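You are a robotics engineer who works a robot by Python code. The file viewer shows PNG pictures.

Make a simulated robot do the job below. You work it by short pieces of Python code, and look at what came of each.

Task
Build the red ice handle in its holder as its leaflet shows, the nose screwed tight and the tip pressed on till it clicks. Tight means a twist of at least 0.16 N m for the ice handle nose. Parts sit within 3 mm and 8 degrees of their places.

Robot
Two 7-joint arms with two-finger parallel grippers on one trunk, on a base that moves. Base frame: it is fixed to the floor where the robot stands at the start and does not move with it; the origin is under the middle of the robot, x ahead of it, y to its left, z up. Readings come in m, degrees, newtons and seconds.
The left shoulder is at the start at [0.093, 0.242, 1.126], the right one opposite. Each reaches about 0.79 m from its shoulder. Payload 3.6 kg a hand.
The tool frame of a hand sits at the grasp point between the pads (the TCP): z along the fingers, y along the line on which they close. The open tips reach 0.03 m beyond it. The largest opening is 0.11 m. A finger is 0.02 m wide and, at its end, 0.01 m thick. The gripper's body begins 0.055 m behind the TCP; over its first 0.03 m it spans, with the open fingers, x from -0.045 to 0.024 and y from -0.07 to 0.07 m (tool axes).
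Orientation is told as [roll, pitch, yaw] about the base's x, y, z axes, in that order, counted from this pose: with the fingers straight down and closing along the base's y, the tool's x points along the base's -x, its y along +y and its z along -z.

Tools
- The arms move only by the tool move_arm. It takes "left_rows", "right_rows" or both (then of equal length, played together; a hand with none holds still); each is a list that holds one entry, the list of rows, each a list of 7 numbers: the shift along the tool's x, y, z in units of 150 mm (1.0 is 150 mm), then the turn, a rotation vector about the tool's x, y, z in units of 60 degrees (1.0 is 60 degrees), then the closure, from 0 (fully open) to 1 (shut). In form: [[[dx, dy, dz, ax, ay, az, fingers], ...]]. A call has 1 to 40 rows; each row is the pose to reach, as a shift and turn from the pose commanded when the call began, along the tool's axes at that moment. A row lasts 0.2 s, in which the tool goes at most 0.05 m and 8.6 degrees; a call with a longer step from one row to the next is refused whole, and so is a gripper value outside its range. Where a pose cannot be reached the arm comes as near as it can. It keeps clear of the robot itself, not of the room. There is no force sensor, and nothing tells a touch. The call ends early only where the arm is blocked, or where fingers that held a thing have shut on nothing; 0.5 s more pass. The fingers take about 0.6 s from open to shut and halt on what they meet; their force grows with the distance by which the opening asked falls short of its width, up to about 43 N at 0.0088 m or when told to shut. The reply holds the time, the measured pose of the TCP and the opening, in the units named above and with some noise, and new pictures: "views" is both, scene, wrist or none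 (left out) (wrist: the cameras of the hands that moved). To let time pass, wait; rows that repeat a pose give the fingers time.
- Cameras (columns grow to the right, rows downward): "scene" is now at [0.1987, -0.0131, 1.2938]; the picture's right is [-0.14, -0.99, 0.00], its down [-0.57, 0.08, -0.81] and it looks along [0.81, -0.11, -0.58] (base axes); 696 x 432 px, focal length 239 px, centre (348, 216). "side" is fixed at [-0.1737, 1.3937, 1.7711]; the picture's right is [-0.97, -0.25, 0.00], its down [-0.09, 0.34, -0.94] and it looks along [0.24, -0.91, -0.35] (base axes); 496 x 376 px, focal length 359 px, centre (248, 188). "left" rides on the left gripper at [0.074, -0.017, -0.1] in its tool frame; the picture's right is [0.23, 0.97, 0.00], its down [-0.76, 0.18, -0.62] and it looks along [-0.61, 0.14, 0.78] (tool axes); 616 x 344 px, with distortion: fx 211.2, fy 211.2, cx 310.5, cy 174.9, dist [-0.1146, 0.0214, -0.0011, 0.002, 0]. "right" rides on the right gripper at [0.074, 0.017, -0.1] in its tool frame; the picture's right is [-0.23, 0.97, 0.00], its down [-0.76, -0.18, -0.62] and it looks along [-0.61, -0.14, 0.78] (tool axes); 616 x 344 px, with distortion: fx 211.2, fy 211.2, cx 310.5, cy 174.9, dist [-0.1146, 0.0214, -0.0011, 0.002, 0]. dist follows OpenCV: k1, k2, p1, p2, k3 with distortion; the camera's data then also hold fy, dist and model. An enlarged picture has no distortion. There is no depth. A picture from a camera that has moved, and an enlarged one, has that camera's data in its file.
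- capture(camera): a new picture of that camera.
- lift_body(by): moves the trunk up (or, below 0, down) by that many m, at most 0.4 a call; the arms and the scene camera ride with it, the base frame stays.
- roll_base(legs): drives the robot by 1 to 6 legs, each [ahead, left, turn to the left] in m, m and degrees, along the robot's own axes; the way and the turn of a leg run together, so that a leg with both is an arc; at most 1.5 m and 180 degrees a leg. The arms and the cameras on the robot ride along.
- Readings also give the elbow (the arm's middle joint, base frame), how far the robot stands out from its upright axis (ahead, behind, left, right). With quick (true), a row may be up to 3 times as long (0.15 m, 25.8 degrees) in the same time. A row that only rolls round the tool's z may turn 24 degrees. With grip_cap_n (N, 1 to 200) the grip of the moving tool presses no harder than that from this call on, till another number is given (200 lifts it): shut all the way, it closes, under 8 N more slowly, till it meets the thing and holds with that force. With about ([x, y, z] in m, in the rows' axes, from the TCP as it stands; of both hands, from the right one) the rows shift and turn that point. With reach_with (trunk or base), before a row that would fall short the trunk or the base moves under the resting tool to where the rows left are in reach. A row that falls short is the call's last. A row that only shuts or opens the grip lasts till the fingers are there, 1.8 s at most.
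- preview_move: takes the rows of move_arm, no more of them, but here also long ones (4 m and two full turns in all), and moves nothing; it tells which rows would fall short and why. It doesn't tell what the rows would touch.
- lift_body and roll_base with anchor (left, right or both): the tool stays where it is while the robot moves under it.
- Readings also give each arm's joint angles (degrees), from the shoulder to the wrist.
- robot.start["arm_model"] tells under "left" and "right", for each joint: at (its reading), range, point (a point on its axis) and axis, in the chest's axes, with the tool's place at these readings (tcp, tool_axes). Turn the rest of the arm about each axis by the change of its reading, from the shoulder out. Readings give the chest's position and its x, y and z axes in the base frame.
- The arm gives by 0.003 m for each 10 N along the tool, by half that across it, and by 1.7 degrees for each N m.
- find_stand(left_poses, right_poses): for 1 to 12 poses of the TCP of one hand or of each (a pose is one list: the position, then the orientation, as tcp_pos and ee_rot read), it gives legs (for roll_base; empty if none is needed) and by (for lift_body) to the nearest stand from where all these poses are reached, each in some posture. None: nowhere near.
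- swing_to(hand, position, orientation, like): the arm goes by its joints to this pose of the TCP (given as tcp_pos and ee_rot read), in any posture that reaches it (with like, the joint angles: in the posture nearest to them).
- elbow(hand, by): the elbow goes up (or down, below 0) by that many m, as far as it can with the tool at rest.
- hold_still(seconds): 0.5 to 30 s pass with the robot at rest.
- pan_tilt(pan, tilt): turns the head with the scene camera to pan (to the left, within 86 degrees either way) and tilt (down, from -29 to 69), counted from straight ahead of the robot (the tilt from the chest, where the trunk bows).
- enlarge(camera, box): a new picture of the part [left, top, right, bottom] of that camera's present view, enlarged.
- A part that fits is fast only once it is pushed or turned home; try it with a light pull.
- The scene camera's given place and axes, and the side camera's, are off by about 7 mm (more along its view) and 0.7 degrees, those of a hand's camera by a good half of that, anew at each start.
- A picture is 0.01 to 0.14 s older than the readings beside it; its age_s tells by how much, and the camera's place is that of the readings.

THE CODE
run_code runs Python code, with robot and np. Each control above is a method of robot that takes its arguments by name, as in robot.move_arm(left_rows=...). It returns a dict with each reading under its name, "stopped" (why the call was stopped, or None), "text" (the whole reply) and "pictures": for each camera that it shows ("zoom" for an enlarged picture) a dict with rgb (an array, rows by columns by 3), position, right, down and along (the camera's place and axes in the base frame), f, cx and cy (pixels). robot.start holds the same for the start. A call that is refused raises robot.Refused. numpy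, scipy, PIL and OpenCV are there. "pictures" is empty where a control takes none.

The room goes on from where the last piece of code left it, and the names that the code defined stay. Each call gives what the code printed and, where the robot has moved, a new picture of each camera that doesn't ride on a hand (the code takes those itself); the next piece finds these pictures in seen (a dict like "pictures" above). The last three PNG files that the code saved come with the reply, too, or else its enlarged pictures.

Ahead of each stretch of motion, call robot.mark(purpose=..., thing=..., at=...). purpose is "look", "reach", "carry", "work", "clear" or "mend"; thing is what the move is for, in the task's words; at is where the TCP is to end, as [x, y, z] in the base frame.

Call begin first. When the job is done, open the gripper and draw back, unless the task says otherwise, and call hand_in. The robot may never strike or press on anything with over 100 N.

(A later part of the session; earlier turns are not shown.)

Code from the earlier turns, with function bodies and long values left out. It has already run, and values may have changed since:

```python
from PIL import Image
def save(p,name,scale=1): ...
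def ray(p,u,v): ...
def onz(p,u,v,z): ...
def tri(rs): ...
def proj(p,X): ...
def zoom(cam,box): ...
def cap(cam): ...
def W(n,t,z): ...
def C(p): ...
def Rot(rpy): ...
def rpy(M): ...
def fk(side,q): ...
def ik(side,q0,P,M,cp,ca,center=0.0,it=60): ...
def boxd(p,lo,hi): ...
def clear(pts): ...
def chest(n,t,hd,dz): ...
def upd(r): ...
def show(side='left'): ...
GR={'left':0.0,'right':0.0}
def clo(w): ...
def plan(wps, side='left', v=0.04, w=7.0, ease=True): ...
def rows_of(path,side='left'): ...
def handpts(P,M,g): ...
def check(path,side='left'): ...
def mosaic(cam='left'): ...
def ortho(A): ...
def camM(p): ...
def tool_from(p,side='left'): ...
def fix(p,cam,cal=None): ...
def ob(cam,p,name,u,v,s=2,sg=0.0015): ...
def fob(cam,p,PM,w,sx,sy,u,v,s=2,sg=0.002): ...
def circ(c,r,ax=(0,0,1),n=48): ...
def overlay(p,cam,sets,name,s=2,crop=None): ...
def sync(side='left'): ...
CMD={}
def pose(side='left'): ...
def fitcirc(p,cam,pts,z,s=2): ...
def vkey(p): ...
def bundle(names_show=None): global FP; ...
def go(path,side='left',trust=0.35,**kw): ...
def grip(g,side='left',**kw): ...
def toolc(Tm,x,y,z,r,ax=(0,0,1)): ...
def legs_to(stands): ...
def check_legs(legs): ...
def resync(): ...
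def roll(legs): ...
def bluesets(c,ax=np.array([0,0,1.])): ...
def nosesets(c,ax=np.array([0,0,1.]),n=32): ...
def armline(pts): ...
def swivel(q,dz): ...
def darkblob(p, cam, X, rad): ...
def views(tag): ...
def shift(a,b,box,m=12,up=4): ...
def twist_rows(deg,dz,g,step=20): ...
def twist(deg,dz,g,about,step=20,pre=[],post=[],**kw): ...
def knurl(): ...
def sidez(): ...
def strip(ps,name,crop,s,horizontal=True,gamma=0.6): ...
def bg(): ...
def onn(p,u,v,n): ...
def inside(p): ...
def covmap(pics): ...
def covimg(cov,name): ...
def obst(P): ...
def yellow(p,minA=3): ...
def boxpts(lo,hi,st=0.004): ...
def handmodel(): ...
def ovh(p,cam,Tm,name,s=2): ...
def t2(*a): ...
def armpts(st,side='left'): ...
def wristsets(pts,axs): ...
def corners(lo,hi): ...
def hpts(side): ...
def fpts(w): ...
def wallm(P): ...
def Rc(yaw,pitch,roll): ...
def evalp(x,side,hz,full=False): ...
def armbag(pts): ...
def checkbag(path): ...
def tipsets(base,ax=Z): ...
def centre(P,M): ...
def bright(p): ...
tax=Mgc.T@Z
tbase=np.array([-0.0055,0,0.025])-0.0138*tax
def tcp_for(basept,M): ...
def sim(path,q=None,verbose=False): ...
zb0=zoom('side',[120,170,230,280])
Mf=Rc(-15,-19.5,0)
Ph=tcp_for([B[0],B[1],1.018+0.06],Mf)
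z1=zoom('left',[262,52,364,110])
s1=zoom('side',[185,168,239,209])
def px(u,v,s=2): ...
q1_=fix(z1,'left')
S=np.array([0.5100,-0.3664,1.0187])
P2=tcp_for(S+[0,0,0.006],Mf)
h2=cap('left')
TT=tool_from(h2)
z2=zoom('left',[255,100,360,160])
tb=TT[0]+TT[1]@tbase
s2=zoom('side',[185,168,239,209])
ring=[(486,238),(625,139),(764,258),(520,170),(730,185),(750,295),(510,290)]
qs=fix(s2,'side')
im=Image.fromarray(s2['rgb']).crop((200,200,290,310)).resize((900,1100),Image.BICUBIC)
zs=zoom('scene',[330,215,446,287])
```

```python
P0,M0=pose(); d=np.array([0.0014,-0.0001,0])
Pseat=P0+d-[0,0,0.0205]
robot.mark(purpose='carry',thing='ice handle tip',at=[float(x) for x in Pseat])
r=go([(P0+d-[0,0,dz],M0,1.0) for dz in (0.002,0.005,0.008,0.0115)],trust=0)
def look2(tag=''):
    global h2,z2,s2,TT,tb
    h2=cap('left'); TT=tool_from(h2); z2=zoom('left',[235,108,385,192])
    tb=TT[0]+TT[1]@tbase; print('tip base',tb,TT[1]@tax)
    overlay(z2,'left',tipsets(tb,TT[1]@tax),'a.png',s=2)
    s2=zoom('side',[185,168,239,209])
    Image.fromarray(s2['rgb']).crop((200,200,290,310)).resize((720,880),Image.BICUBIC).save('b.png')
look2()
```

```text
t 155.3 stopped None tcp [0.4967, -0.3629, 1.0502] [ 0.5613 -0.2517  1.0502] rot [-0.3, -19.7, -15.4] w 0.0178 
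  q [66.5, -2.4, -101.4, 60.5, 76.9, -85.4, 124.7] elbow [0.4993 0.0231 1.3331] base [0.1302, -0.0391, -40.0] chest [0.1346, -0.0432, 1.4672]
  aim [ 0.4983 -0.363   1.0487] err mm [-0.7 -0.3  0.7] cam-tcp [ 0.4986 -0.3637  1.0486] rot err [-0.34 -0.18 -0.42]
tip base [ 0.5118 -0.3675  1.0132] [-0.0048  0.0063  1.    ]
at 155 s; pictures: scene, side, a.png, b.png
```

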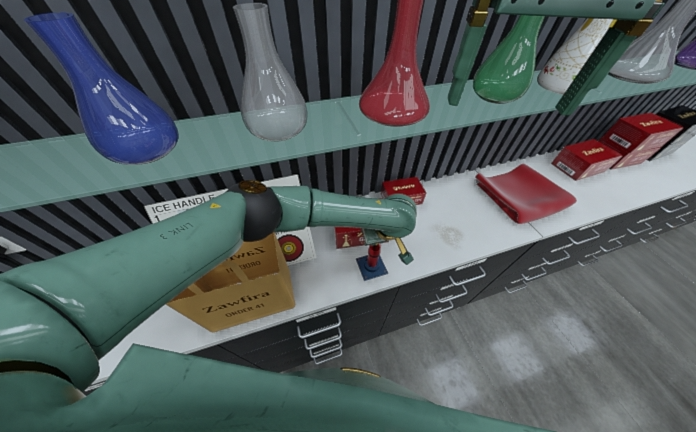

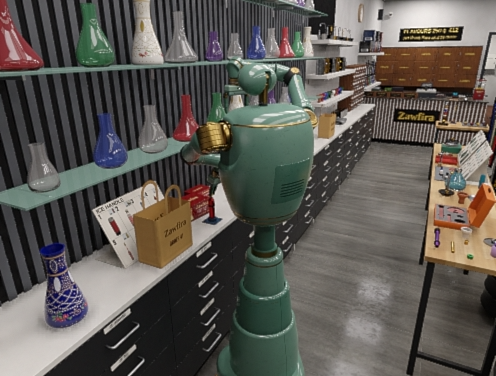

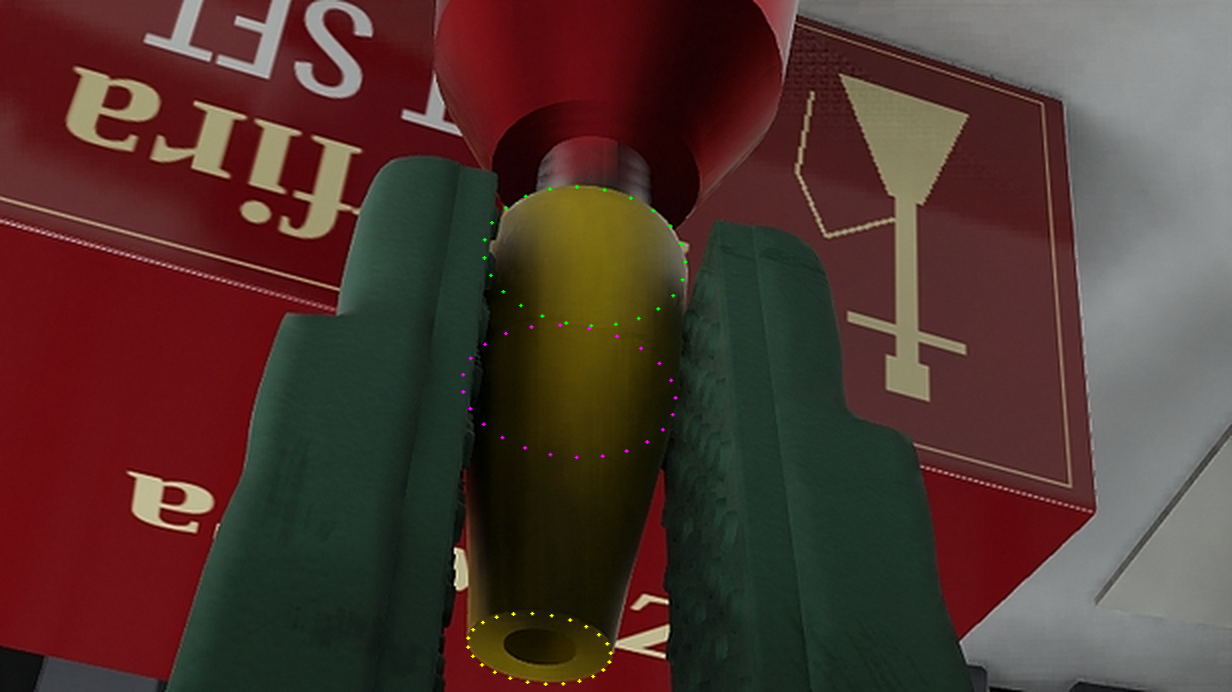

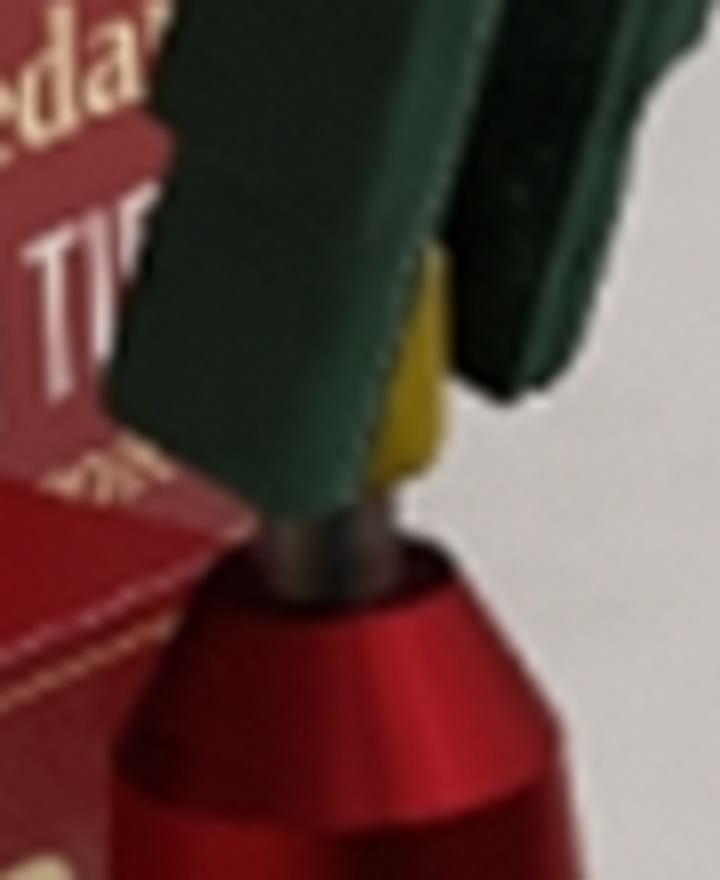

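```python
P1,M1=pose()
robot.mark(purpose='work',thing='ice handle tip',at=[float(x) for x in Pseat])
r=go([(P1-[0,0,dz],M1,1.0) for dz in (0.002,0.005,0.008,0.0105,0.013,0.015,0.017)],trust=0,grip_cap_n=43)
look2()
```

```text
t 156.9 stopped None tcp [0.4966, -0.364, 1.0399] [ 0.5614 -0.2528  1.0399] rot [-0.3, -19.7, -15.4] w 0.0174 
  q [65.2, -3.5, -101.3, 57.5, 75.8, -83.7, 122.8] elbow [0.4927 0.0221 1.3278] base [0.1302, -0.0391, -40.0] chest [0.133, -0.0417, 1.4666]
  aim [ 0.4983 -0.363   1.0317] err mm [-0.4 -1.   8.5] cam-tcp [ 0.4992 -0.3639  1.0406] rot err [-0.34 -0.12 -0.46]
tip base [ 0.5124 -0.3677  1.0051] [-0.0027  0.0065  1.    ]
at 157 s; pictures: scene, side, a.png, b.png
```

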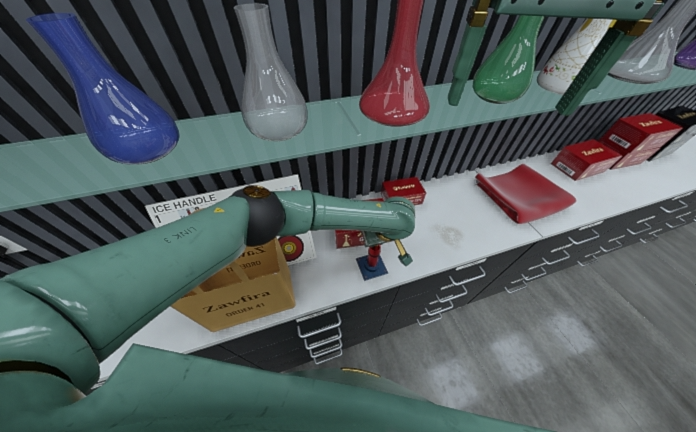

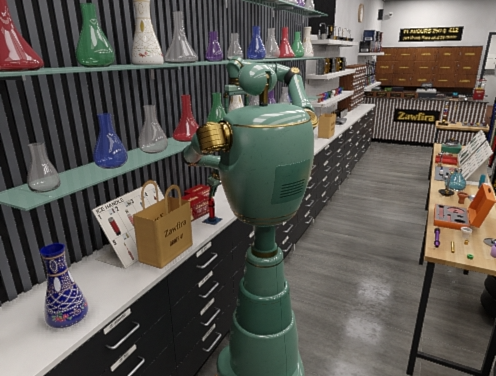

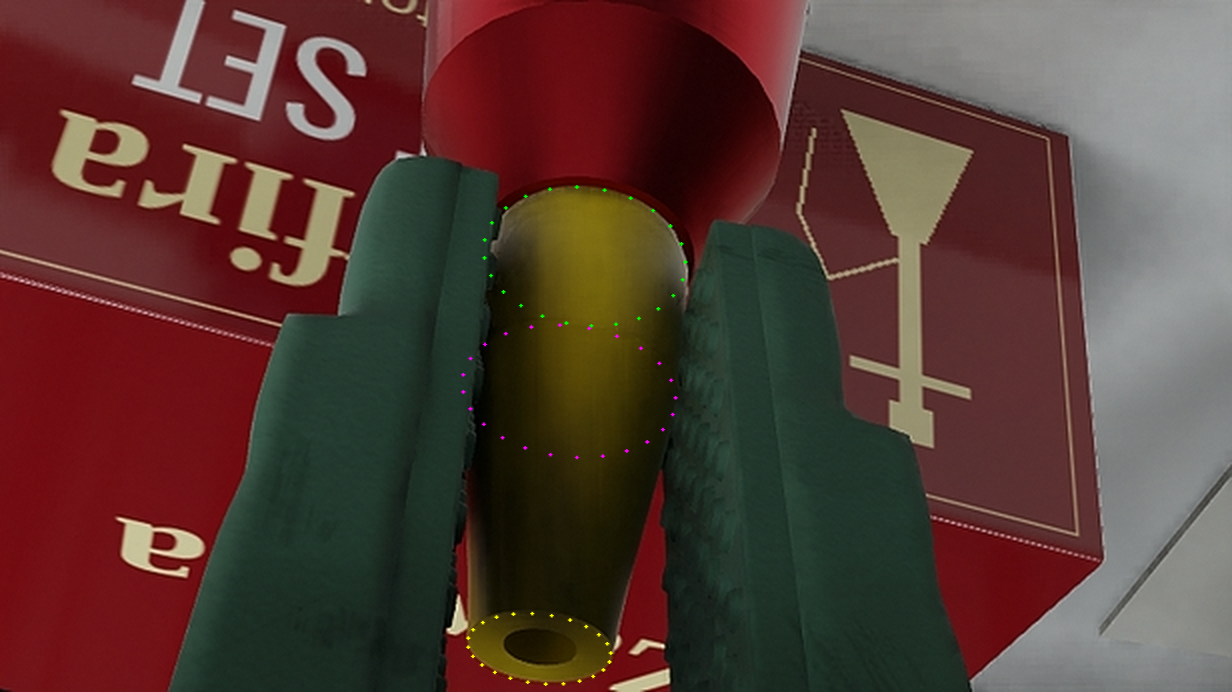

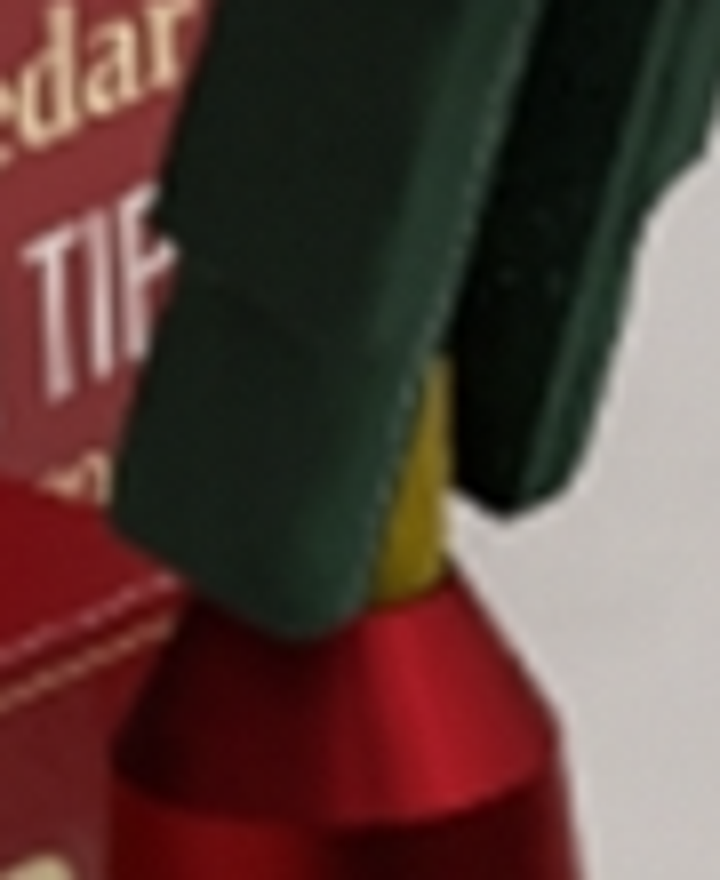

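```python
zp=zoom('left',[256,104,358,162]); sp=sidez(); sp2=zoom('side',[185,195,239,236]); zsp=zoom('scene',[330,215,446,287])
Image.fromarray(bright(zp)['rgb']).crop((200,100,420,240)).resize((1320,840),Image.BICUBIC).save('a.png')
```

```text
at 157 s; pictures: a.png
```

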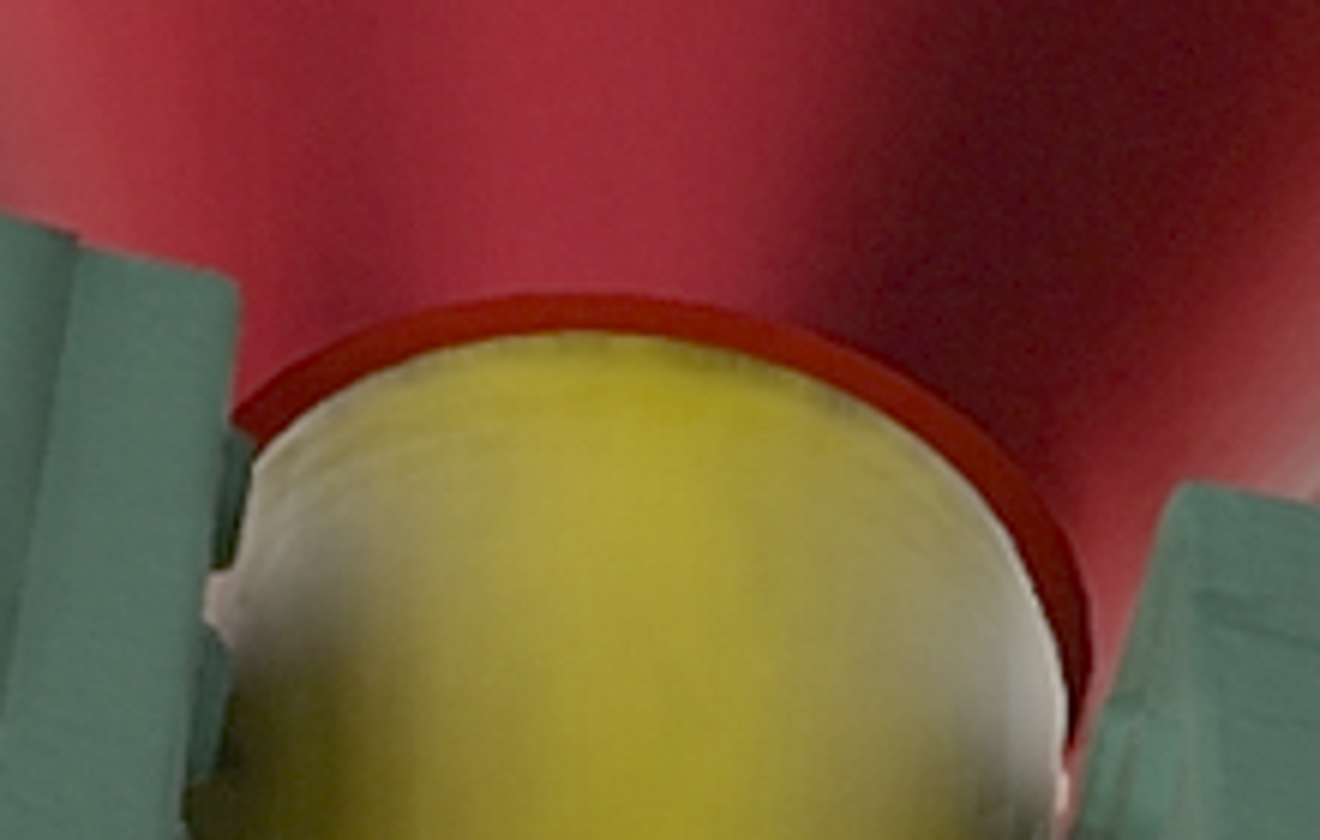

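```python
P3,M3=pose()
robot.mark(purpose='work',thing='ice handle tip',at=[float(x) for x in P3+[0,0,0.0112]])
r=go([(P3+[0,0,dz],M3,1.0) for dz in (0.003,0.007,0.0095,0.0112)],trust=0)
zq=zoom('left',[256,104,358,162]); sq=sidez(); sq2=zoom('side',[185,195,239,236])
strip([zp,zq],'a.png',[150,20,470,280],2)
strip([sp2,sq2],'b.png',[170,0,330,340],3)
print('hand cam nose',shift(zp,zq,[190,30,420,130]))
```

```text
t 158.0 stopped None tcp [0.497, -0.3628, 1.0413] [ 0.5616 -0.2515  1.0413] rot [-0.1, -19.2, -15.3] w 0.0174 
  q [65.5, -2.9, -100.9, 58.6, 76.5, -84.5, 123.1] elbow [0.4939 0.0208 1.3319] base [0.1302, -0.0391, -40.0] chest [0.1339, -0.044, 1.4659]
  aim [ 0.4983 -0.363   1.0429] err mm [-0.9 -0.4 -1.6] cam-tcp [ 0.4979 -0.3639  1.0414] rot err [-0.04  0.29 -0.34]
hand cam nose [-0.75    0.      0.9972]
at 158 s; pictures: scene, side, a.png, b.png
```

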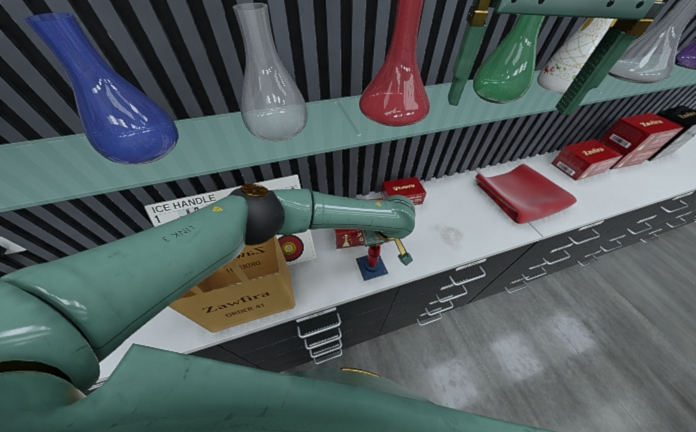

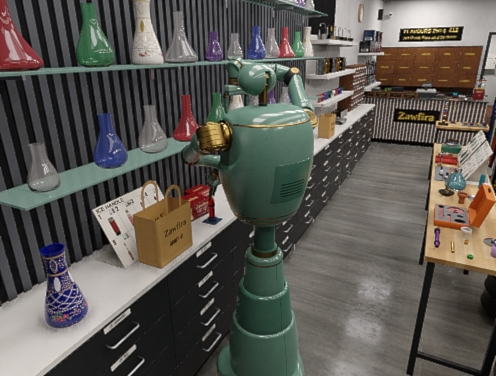

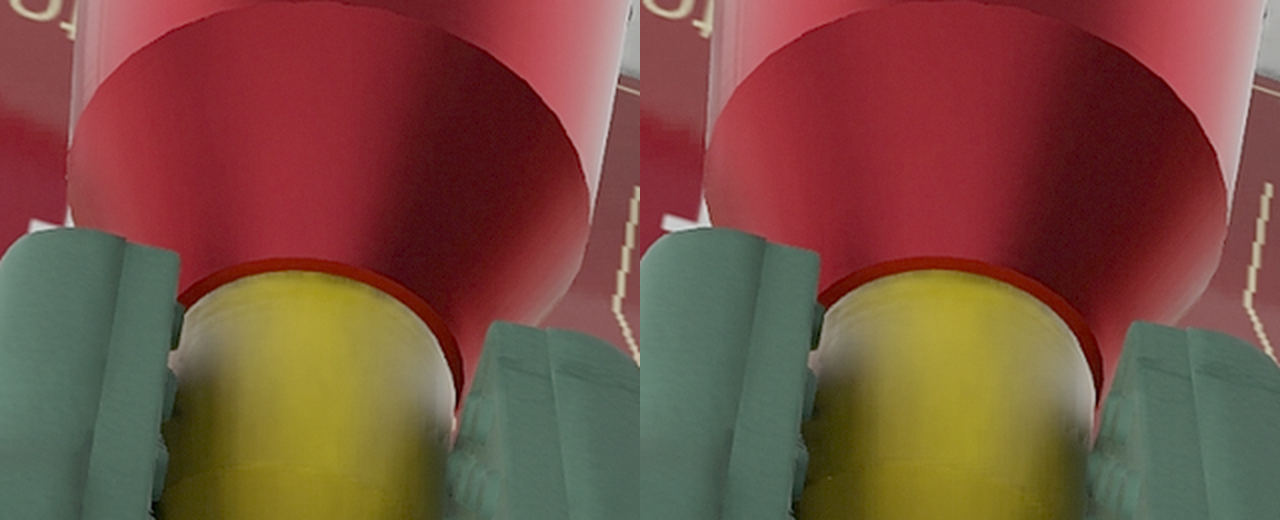

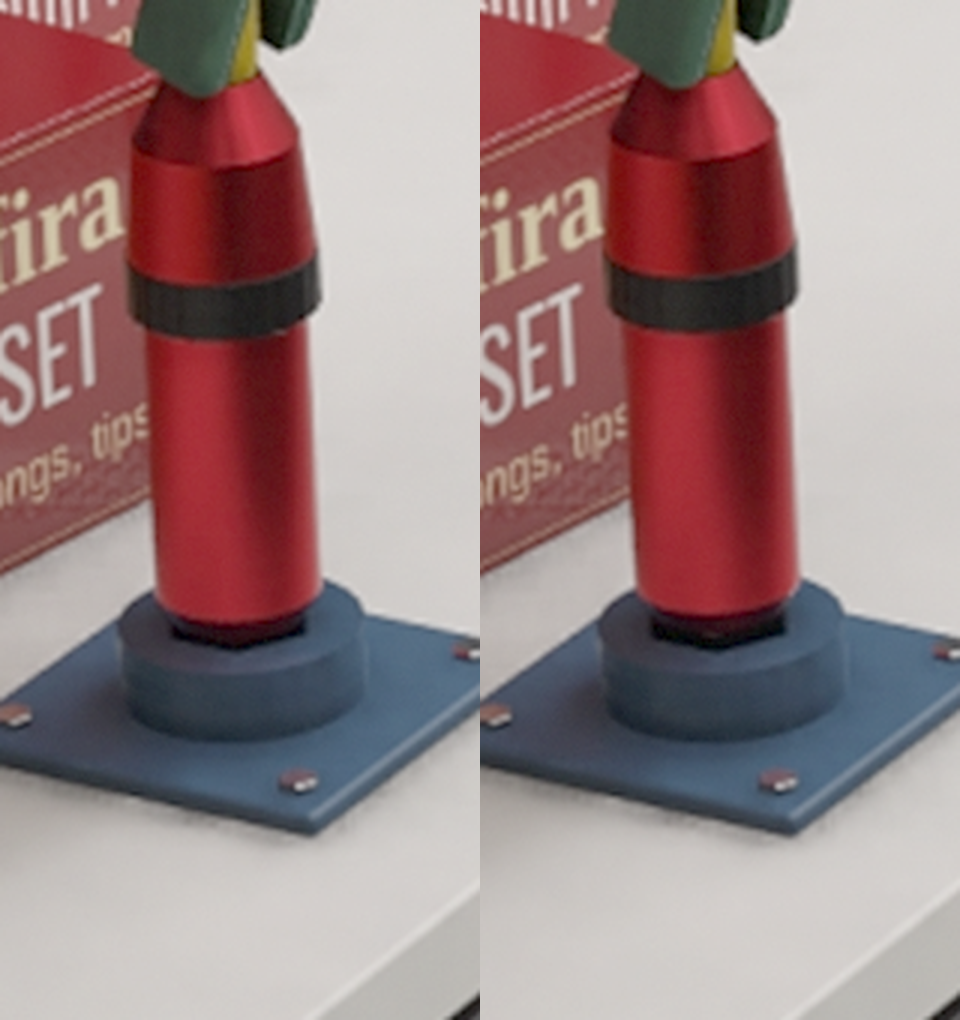

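```python
P4,M4=pose()
robot.mark(purpose='work',thing='ice handle tip',at=[float(x) for x in Pseat])
r=go([(P4-[0,0,dz],M4,1.0) for dz in (0.002,0.0055,0.009,0.012,0.0145)],trust=0)
zr=zoom('left',[256,104,358,162]); sr2=zoom('side',[185,195,239,236])
strip([zp,zq,zr],'a.png',[220,130,400,240],4,horizontal=False)
strip([sp2,sr2],'b.png',[170,0,330,340],3)
print('hand cam nose',shift(zp,zr,[190,30,420,130]),'side body',shift(sp2,sr2,[205,50,285,215],m=6),shift(sp2,sq2,[205,50,285,215],m=6))
```

```text
t 159.2 stopped None tcp [0.4964, -0.3647, 1.0397] [ 0.5614 -0.2535  1.0397] rot [-0.3, -20.1, -15.3] w 0.0174 
  q [64.9, -3.7, -101.0, 57.3, 75.2, -83.9, 122.9] elbow [0.4925 0.0174 1.3284] base [0.1302, -0.039, -40.0] chest [0.1336, -0.0411, 1.4675]
  aim [ 0.4983 -0.363   1.0284] err mm [-1.7 -1.3 10.7] cam-tcp [ 0.4968 -0.3638  1.0386] rot err [-0.37 -0.52 -0.38]
hand cam nose [0.5   0.    0.998] side body [0.25  0.    0.999] [-0.25   -0.75    0.9904]
at 159 s; pictures: scene, side, a.png, b.png
```

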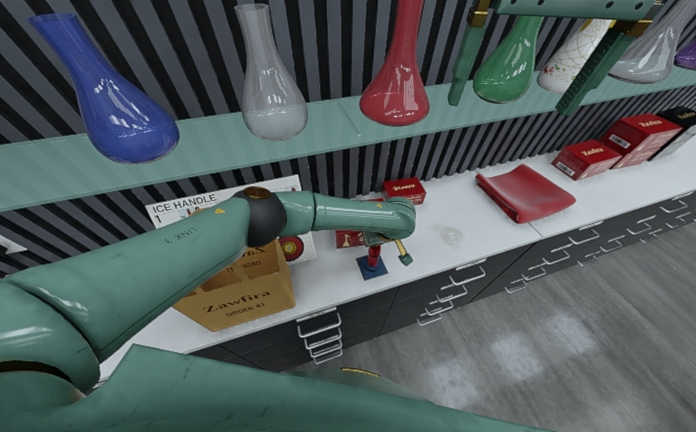

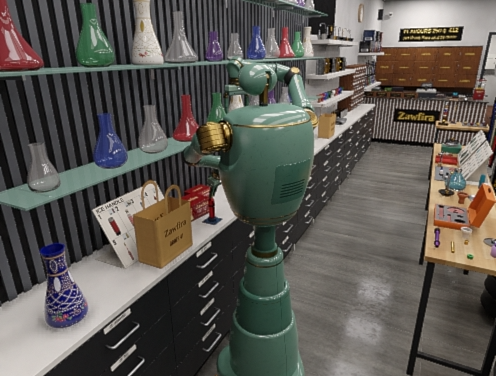

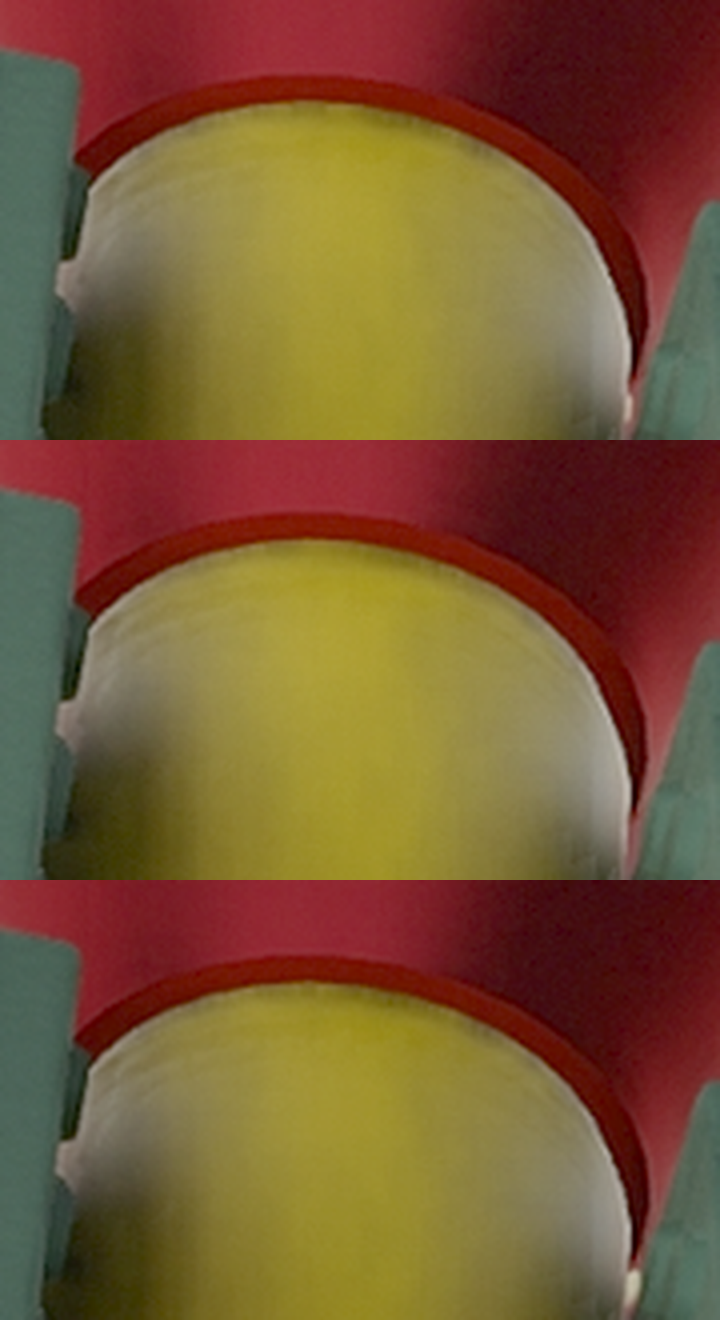

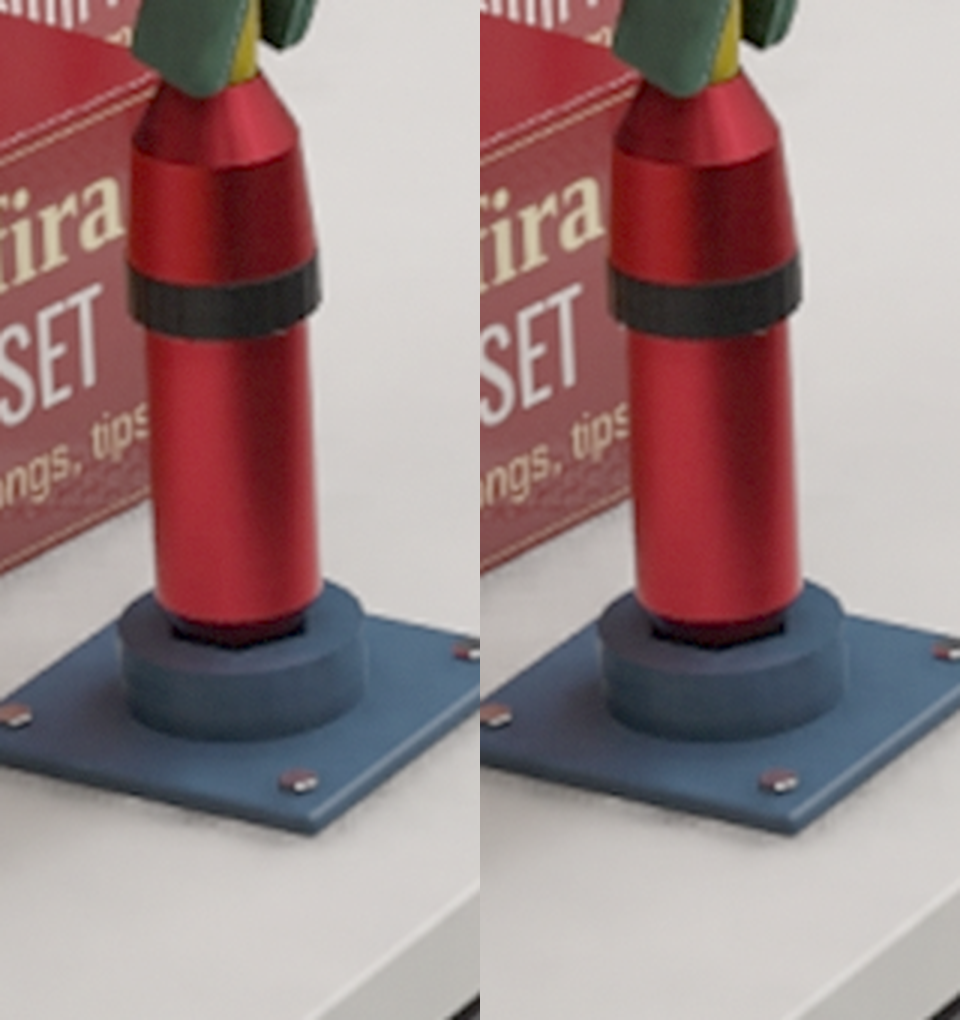

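```python
P5,M5=pose(); Pn=P5+[0,0,0.011]
rel=[(P5+[0,0,0.004],M5,1.0),(P5+[0,0,0.009],M5,1.0),(Pn,M5,0.86),(Pn+[0,0,0.0005],M5,0.62),(Pn+[0,0,0.001],M5,0.5)]
Pe=W(0.50,-0.215,1.165)
sv=CMD['left']; CMD['left']=(rel[-1][0],M5); GR['left']=0.5
rest=plan([(Pn-0.03*M5[:,2],M5,0.3),(Pn-0.07*M5[:,2],M5,0.1),(Pe,M5,0.0)],v=0.025)
CMD['left']=sv; GR['left']=1.0
pth=rel+rest; sim(pth,verbose=True)
pv=robot.preview_move(left_rows=[rows_of(pth)])['text']; print(pv)
if 'every row is in reach' in pv:
    robot.mark(purpose='clear',thing='ice handle tip',at=[float(x) for x in Pe])
    r=go(pth)
    sf=zoom('side',[178,184,246,235]); save(sf,'a.png',2)
    hf=cap('left'); u,v=proj(fix(hf,'left'),np.array([[0.51,-0.367,0.98]]))[0]; print(u,v)
    v0=int(np.clip(v-55,0,344-110)); u0=int(np.clip(u-98,0,616-196))
    save(bright(zoom('left',[u0,v0,u0+196,v0+110])),'b.png',2)
    save(zoom('scene',[315,212,431,284]),'c.png',2)
```

```text
[ 0.563 -0.251  1.032] [  64.   -4. -101.   55.   75.  -83.  122.] 0.0 elb [0.487 0.018 1.325] wr [ 0.5   -0.248  1.212] [246. 147. 103. 100.] (0.06, 'upper', 'handles') (0.003, 'handle')
[ 0.563 -0.251  1.037] [  65.   -4. -101.   57.   76.  -84.  122.] 0.0 elb [0.49  0.019 1.328] wr [ 0.5   -0.248  1.217] [248. 148. 104.  98.] (0.061, 'upper', 'handles') (0.004, 'handle')
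[ 0.563 -0.251  1.039] [  65.   -4. -101.   57.   76.  -84.  122.] 0.0 elb [0.491 0.019 1.329] wr [ 0.5   -0.248  1.219] [249. 148. 104.  97.] (0.061, 'upper', 'handles') (0.005, 'handle')
[ 0.563 -0.251  1.04 ] [  65.   -3. -101.   57.   76.  -84.  123.] 0.0 elb [0.491 0.02  1.329] wr [ 0.5   -0.248  1.219] [249. 148. 104.  97.] (0.062, 'upper', 'handles') (0.006, 'handle')
[ 0.563 -0.251  1.04 ] [  65.   -3. -101.   57.   76.  -84.  123.] 0.0 elb [0.491 0.02  1.329] wr [ 0.5   -0.248  1.22 ] [249. 148. 104.  97.] (0.062, 'upper', 'handles') (0.006, 'handle')
[ 0.559 -0.251  1.051] [  66.   -3. -100.   60.   77.  -86.  125.] 0.0 elb [0.496 0.022 1.334] wr [ 0.496 -0.248  1.23 ] [253. 151. 106.  95.] (0.064, 'upper', 'handles') (0.009, 'handle')
[ 0.552 -0.251  1.071] [  68.   -1. -100.   65.   79.  -90.  128.] 0.0 elb [0.504 0.026 1.343] wr [ 0.489 -0.248  1.25 ] [263. 157. 111.  92.] (0.07, 'upper', 'handles') (0.028, 'handle')
[ 0.545 -0.251  1.091] [ 70.  -0. -99.  70.  82. -94. 132.] 0.0 elb [0.511 0.028 1.353] wr [ 0.482 -0.247  1.27 ] [274. 165. 118.  90.] (0.079, 'upper', 'handles') (0.048, 'handle')
[ 0.537 -0.25   1.111] [ 72.   1. -99.  74.  85. -98. 135.] 0.0 elb [0.517 0.03  1.364] wr [ 0.474 -0.246  1.29 ] [285. 173. 126.  88.] (0.088, 'upper', 'handles') (0.069, 'handle')
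[ 0.527 -0.244  1.129] [  74.    2.  -99.   79.   88. -101.  139.] 0.0 elb [0.523 0.035 1.374] wr [ 0.464 -0.24   1.308] [292. 179. 132.  87.] (0.082, 'upper', 'shelf') (0.089, 'handle')
[ 0.517 -0.234  1.145] [  76.    4.  -99.   85.   90. -104.  144.] 0.0 elb [0.531 0.042 1.384] wr [ 0.453 -0.231  1.324] [297. 183. 139.  79.] (0.074, 'upper', 'shelf') (0.108, 'handle')
[ 0.506 -0.222  1.159] [  78.    5.  -99.   91.   93. -107.  148.] 0.0 elb [0.538 0.049 1.393] wr [ 0.442 -0.218  1.338] [299. 186. 145.  72.] (0.067, 'upper', 'shelf') (0.125, 'handle')
[ 0.5   -0.215  1.165] [  79.    6.  -99.   94.   94. -108.  150.] 0.0 elb [0.541 0.053 1.398] wr [ 0.437 -0.212  1.344] [300. 188. 149.  69.] (0.064, 'upper', 'shelf') (0.133, 'handle')
every row is in reach
t 162.4 stopped None tcp [0.4433, -0.3127, 1.1648] [ 0.4986 -0.2137  1.1648] rot [-0.1, -19.6, -15.1] w 0.1084 
  q [80.6, 6.3, -100.6, 95.1, 95.1, -106.7, 151.4] elbow [0.5444 0.0519 1.4014] base [0.1302, -0.0391, -40.0] chest [0.1341, -0.0432, 1.4623]
  aim [ 0.4444 -0.3143  1.165 ] err mm [-0.5  0.6  0.2] cam-tcp [ 0.4445 -0.3147  1.1656] rot err [-0.17 -0.04 -0.2 ]
283.54838838969755 83.11113734439955
at 162 s; pictures: scene, side, a.png, b.png, c.png
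```

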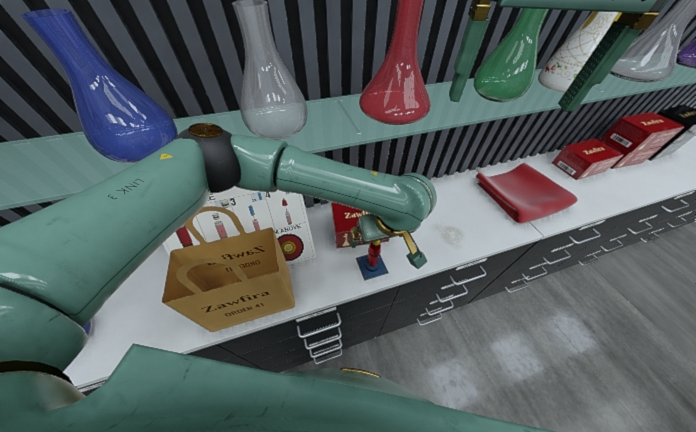

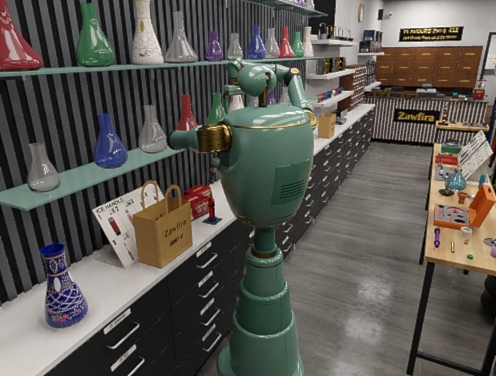

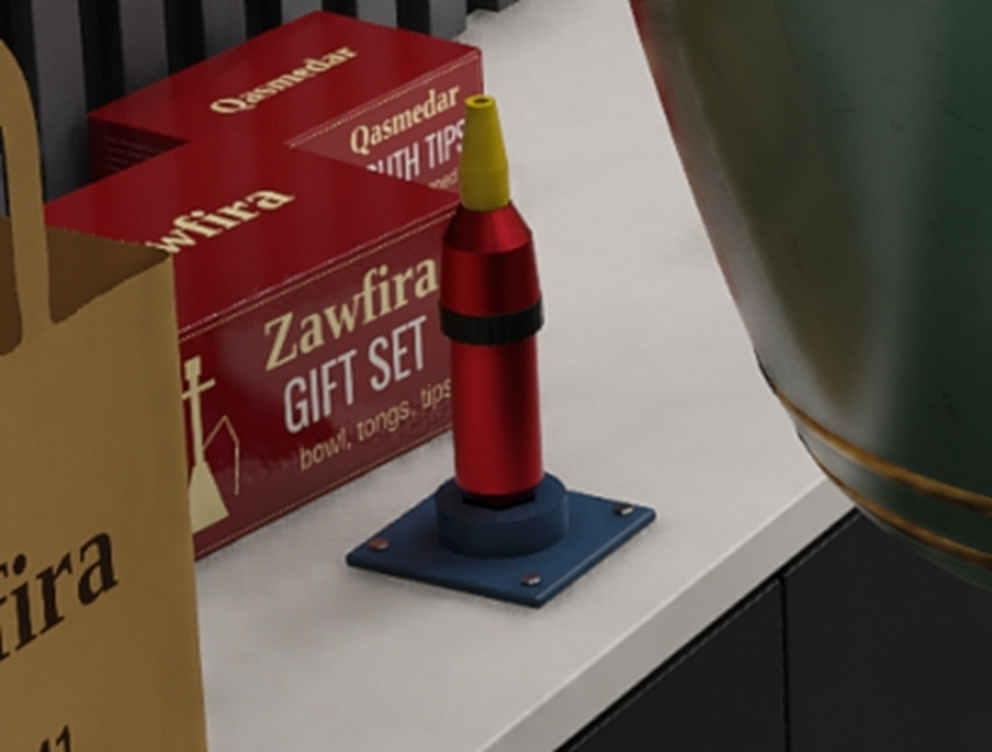

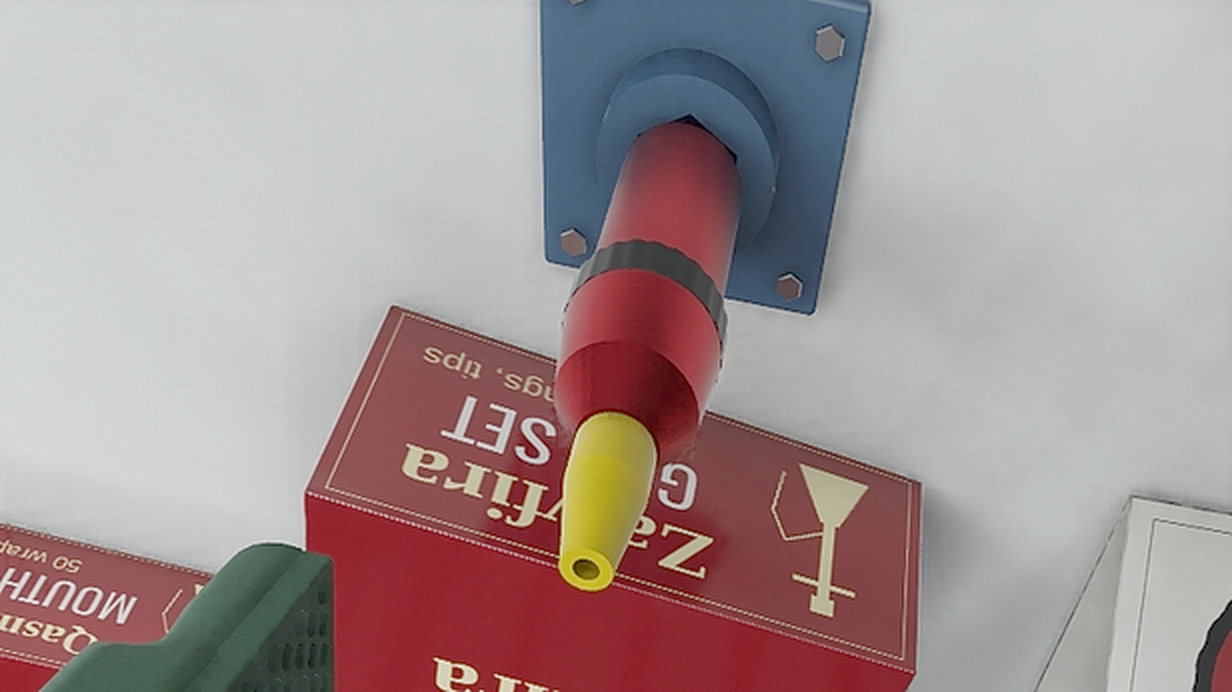

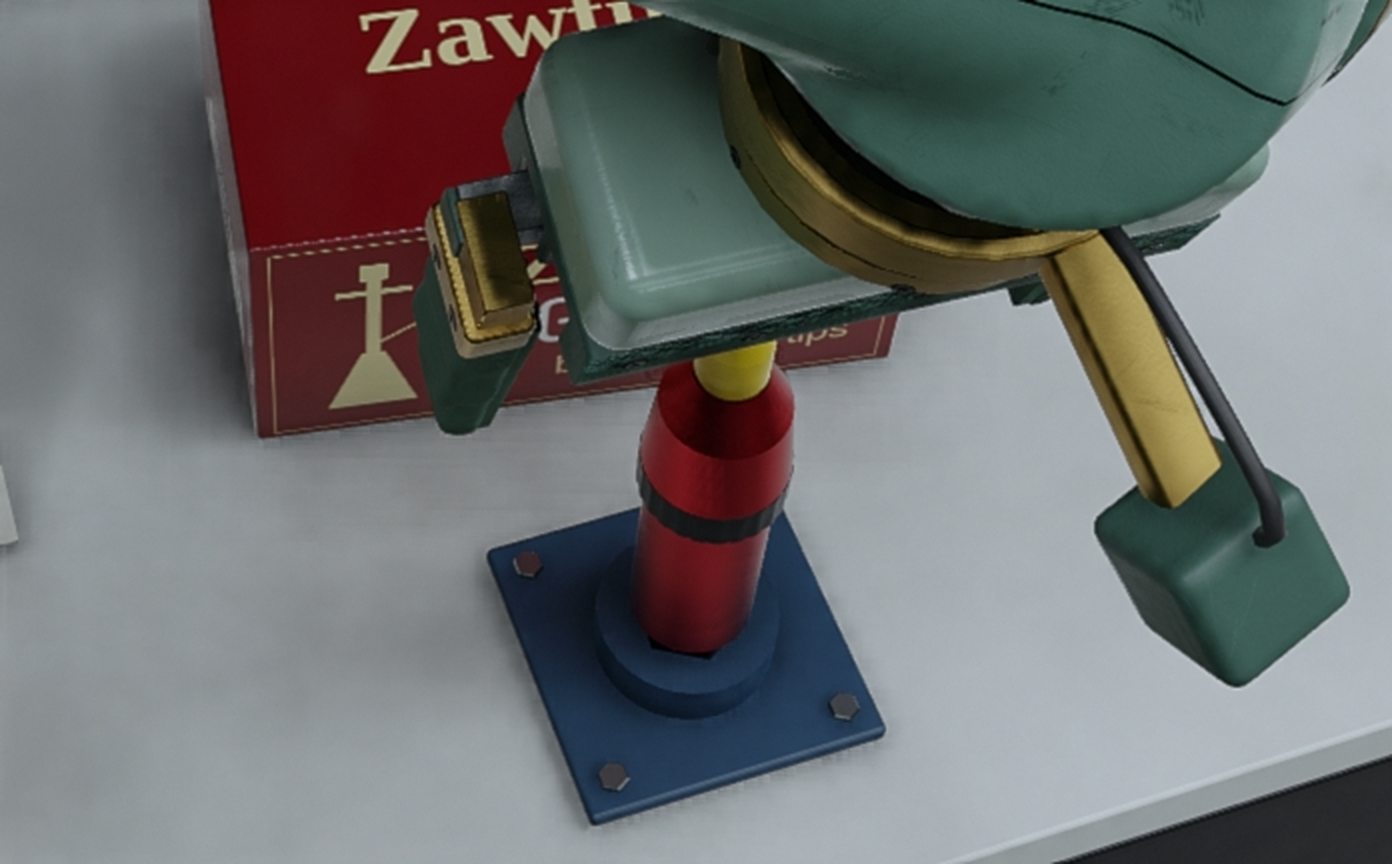

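```python
se=zoom('side',[185,195,239,236])
print('band vs pressed',shift(sr2,se,[222,80,272,120],m=6),'pulled vs pressed',shift(sr2,sq2,[222,80,272,120],m=6))
zb3=zoom('side',[120,170,230,280]); print('bag',shift(zb0,zb3,[190,165,300,320],m=8))
strip([sr2,se],'a.png',[170,0,330,340],3)
```

```text
band vs pressed [0.     0.25   0.9962] pulled vs pressed [-1.     -2.25    0.9937]
bag [0.     0.     0.9953]
at 162 s; pictures: a.png
```

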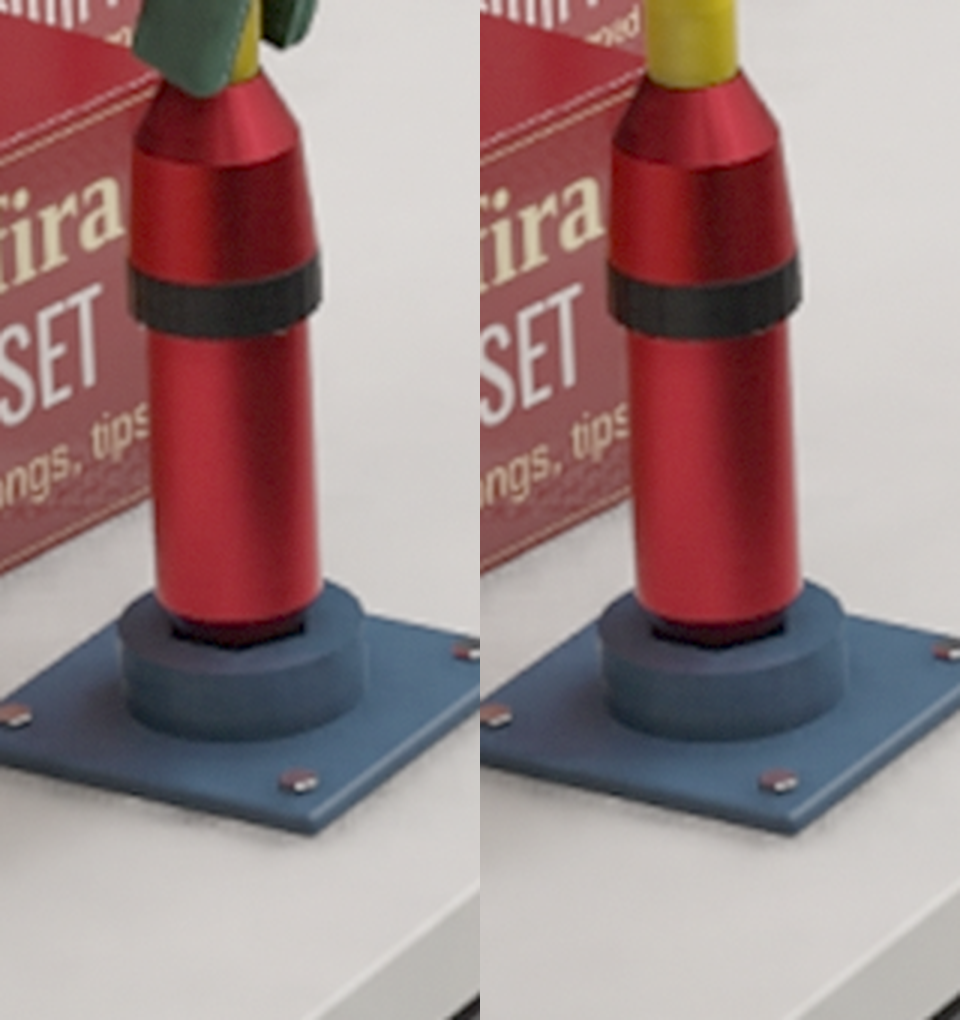

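Request:
hand_in()

```text
Handed in.
```

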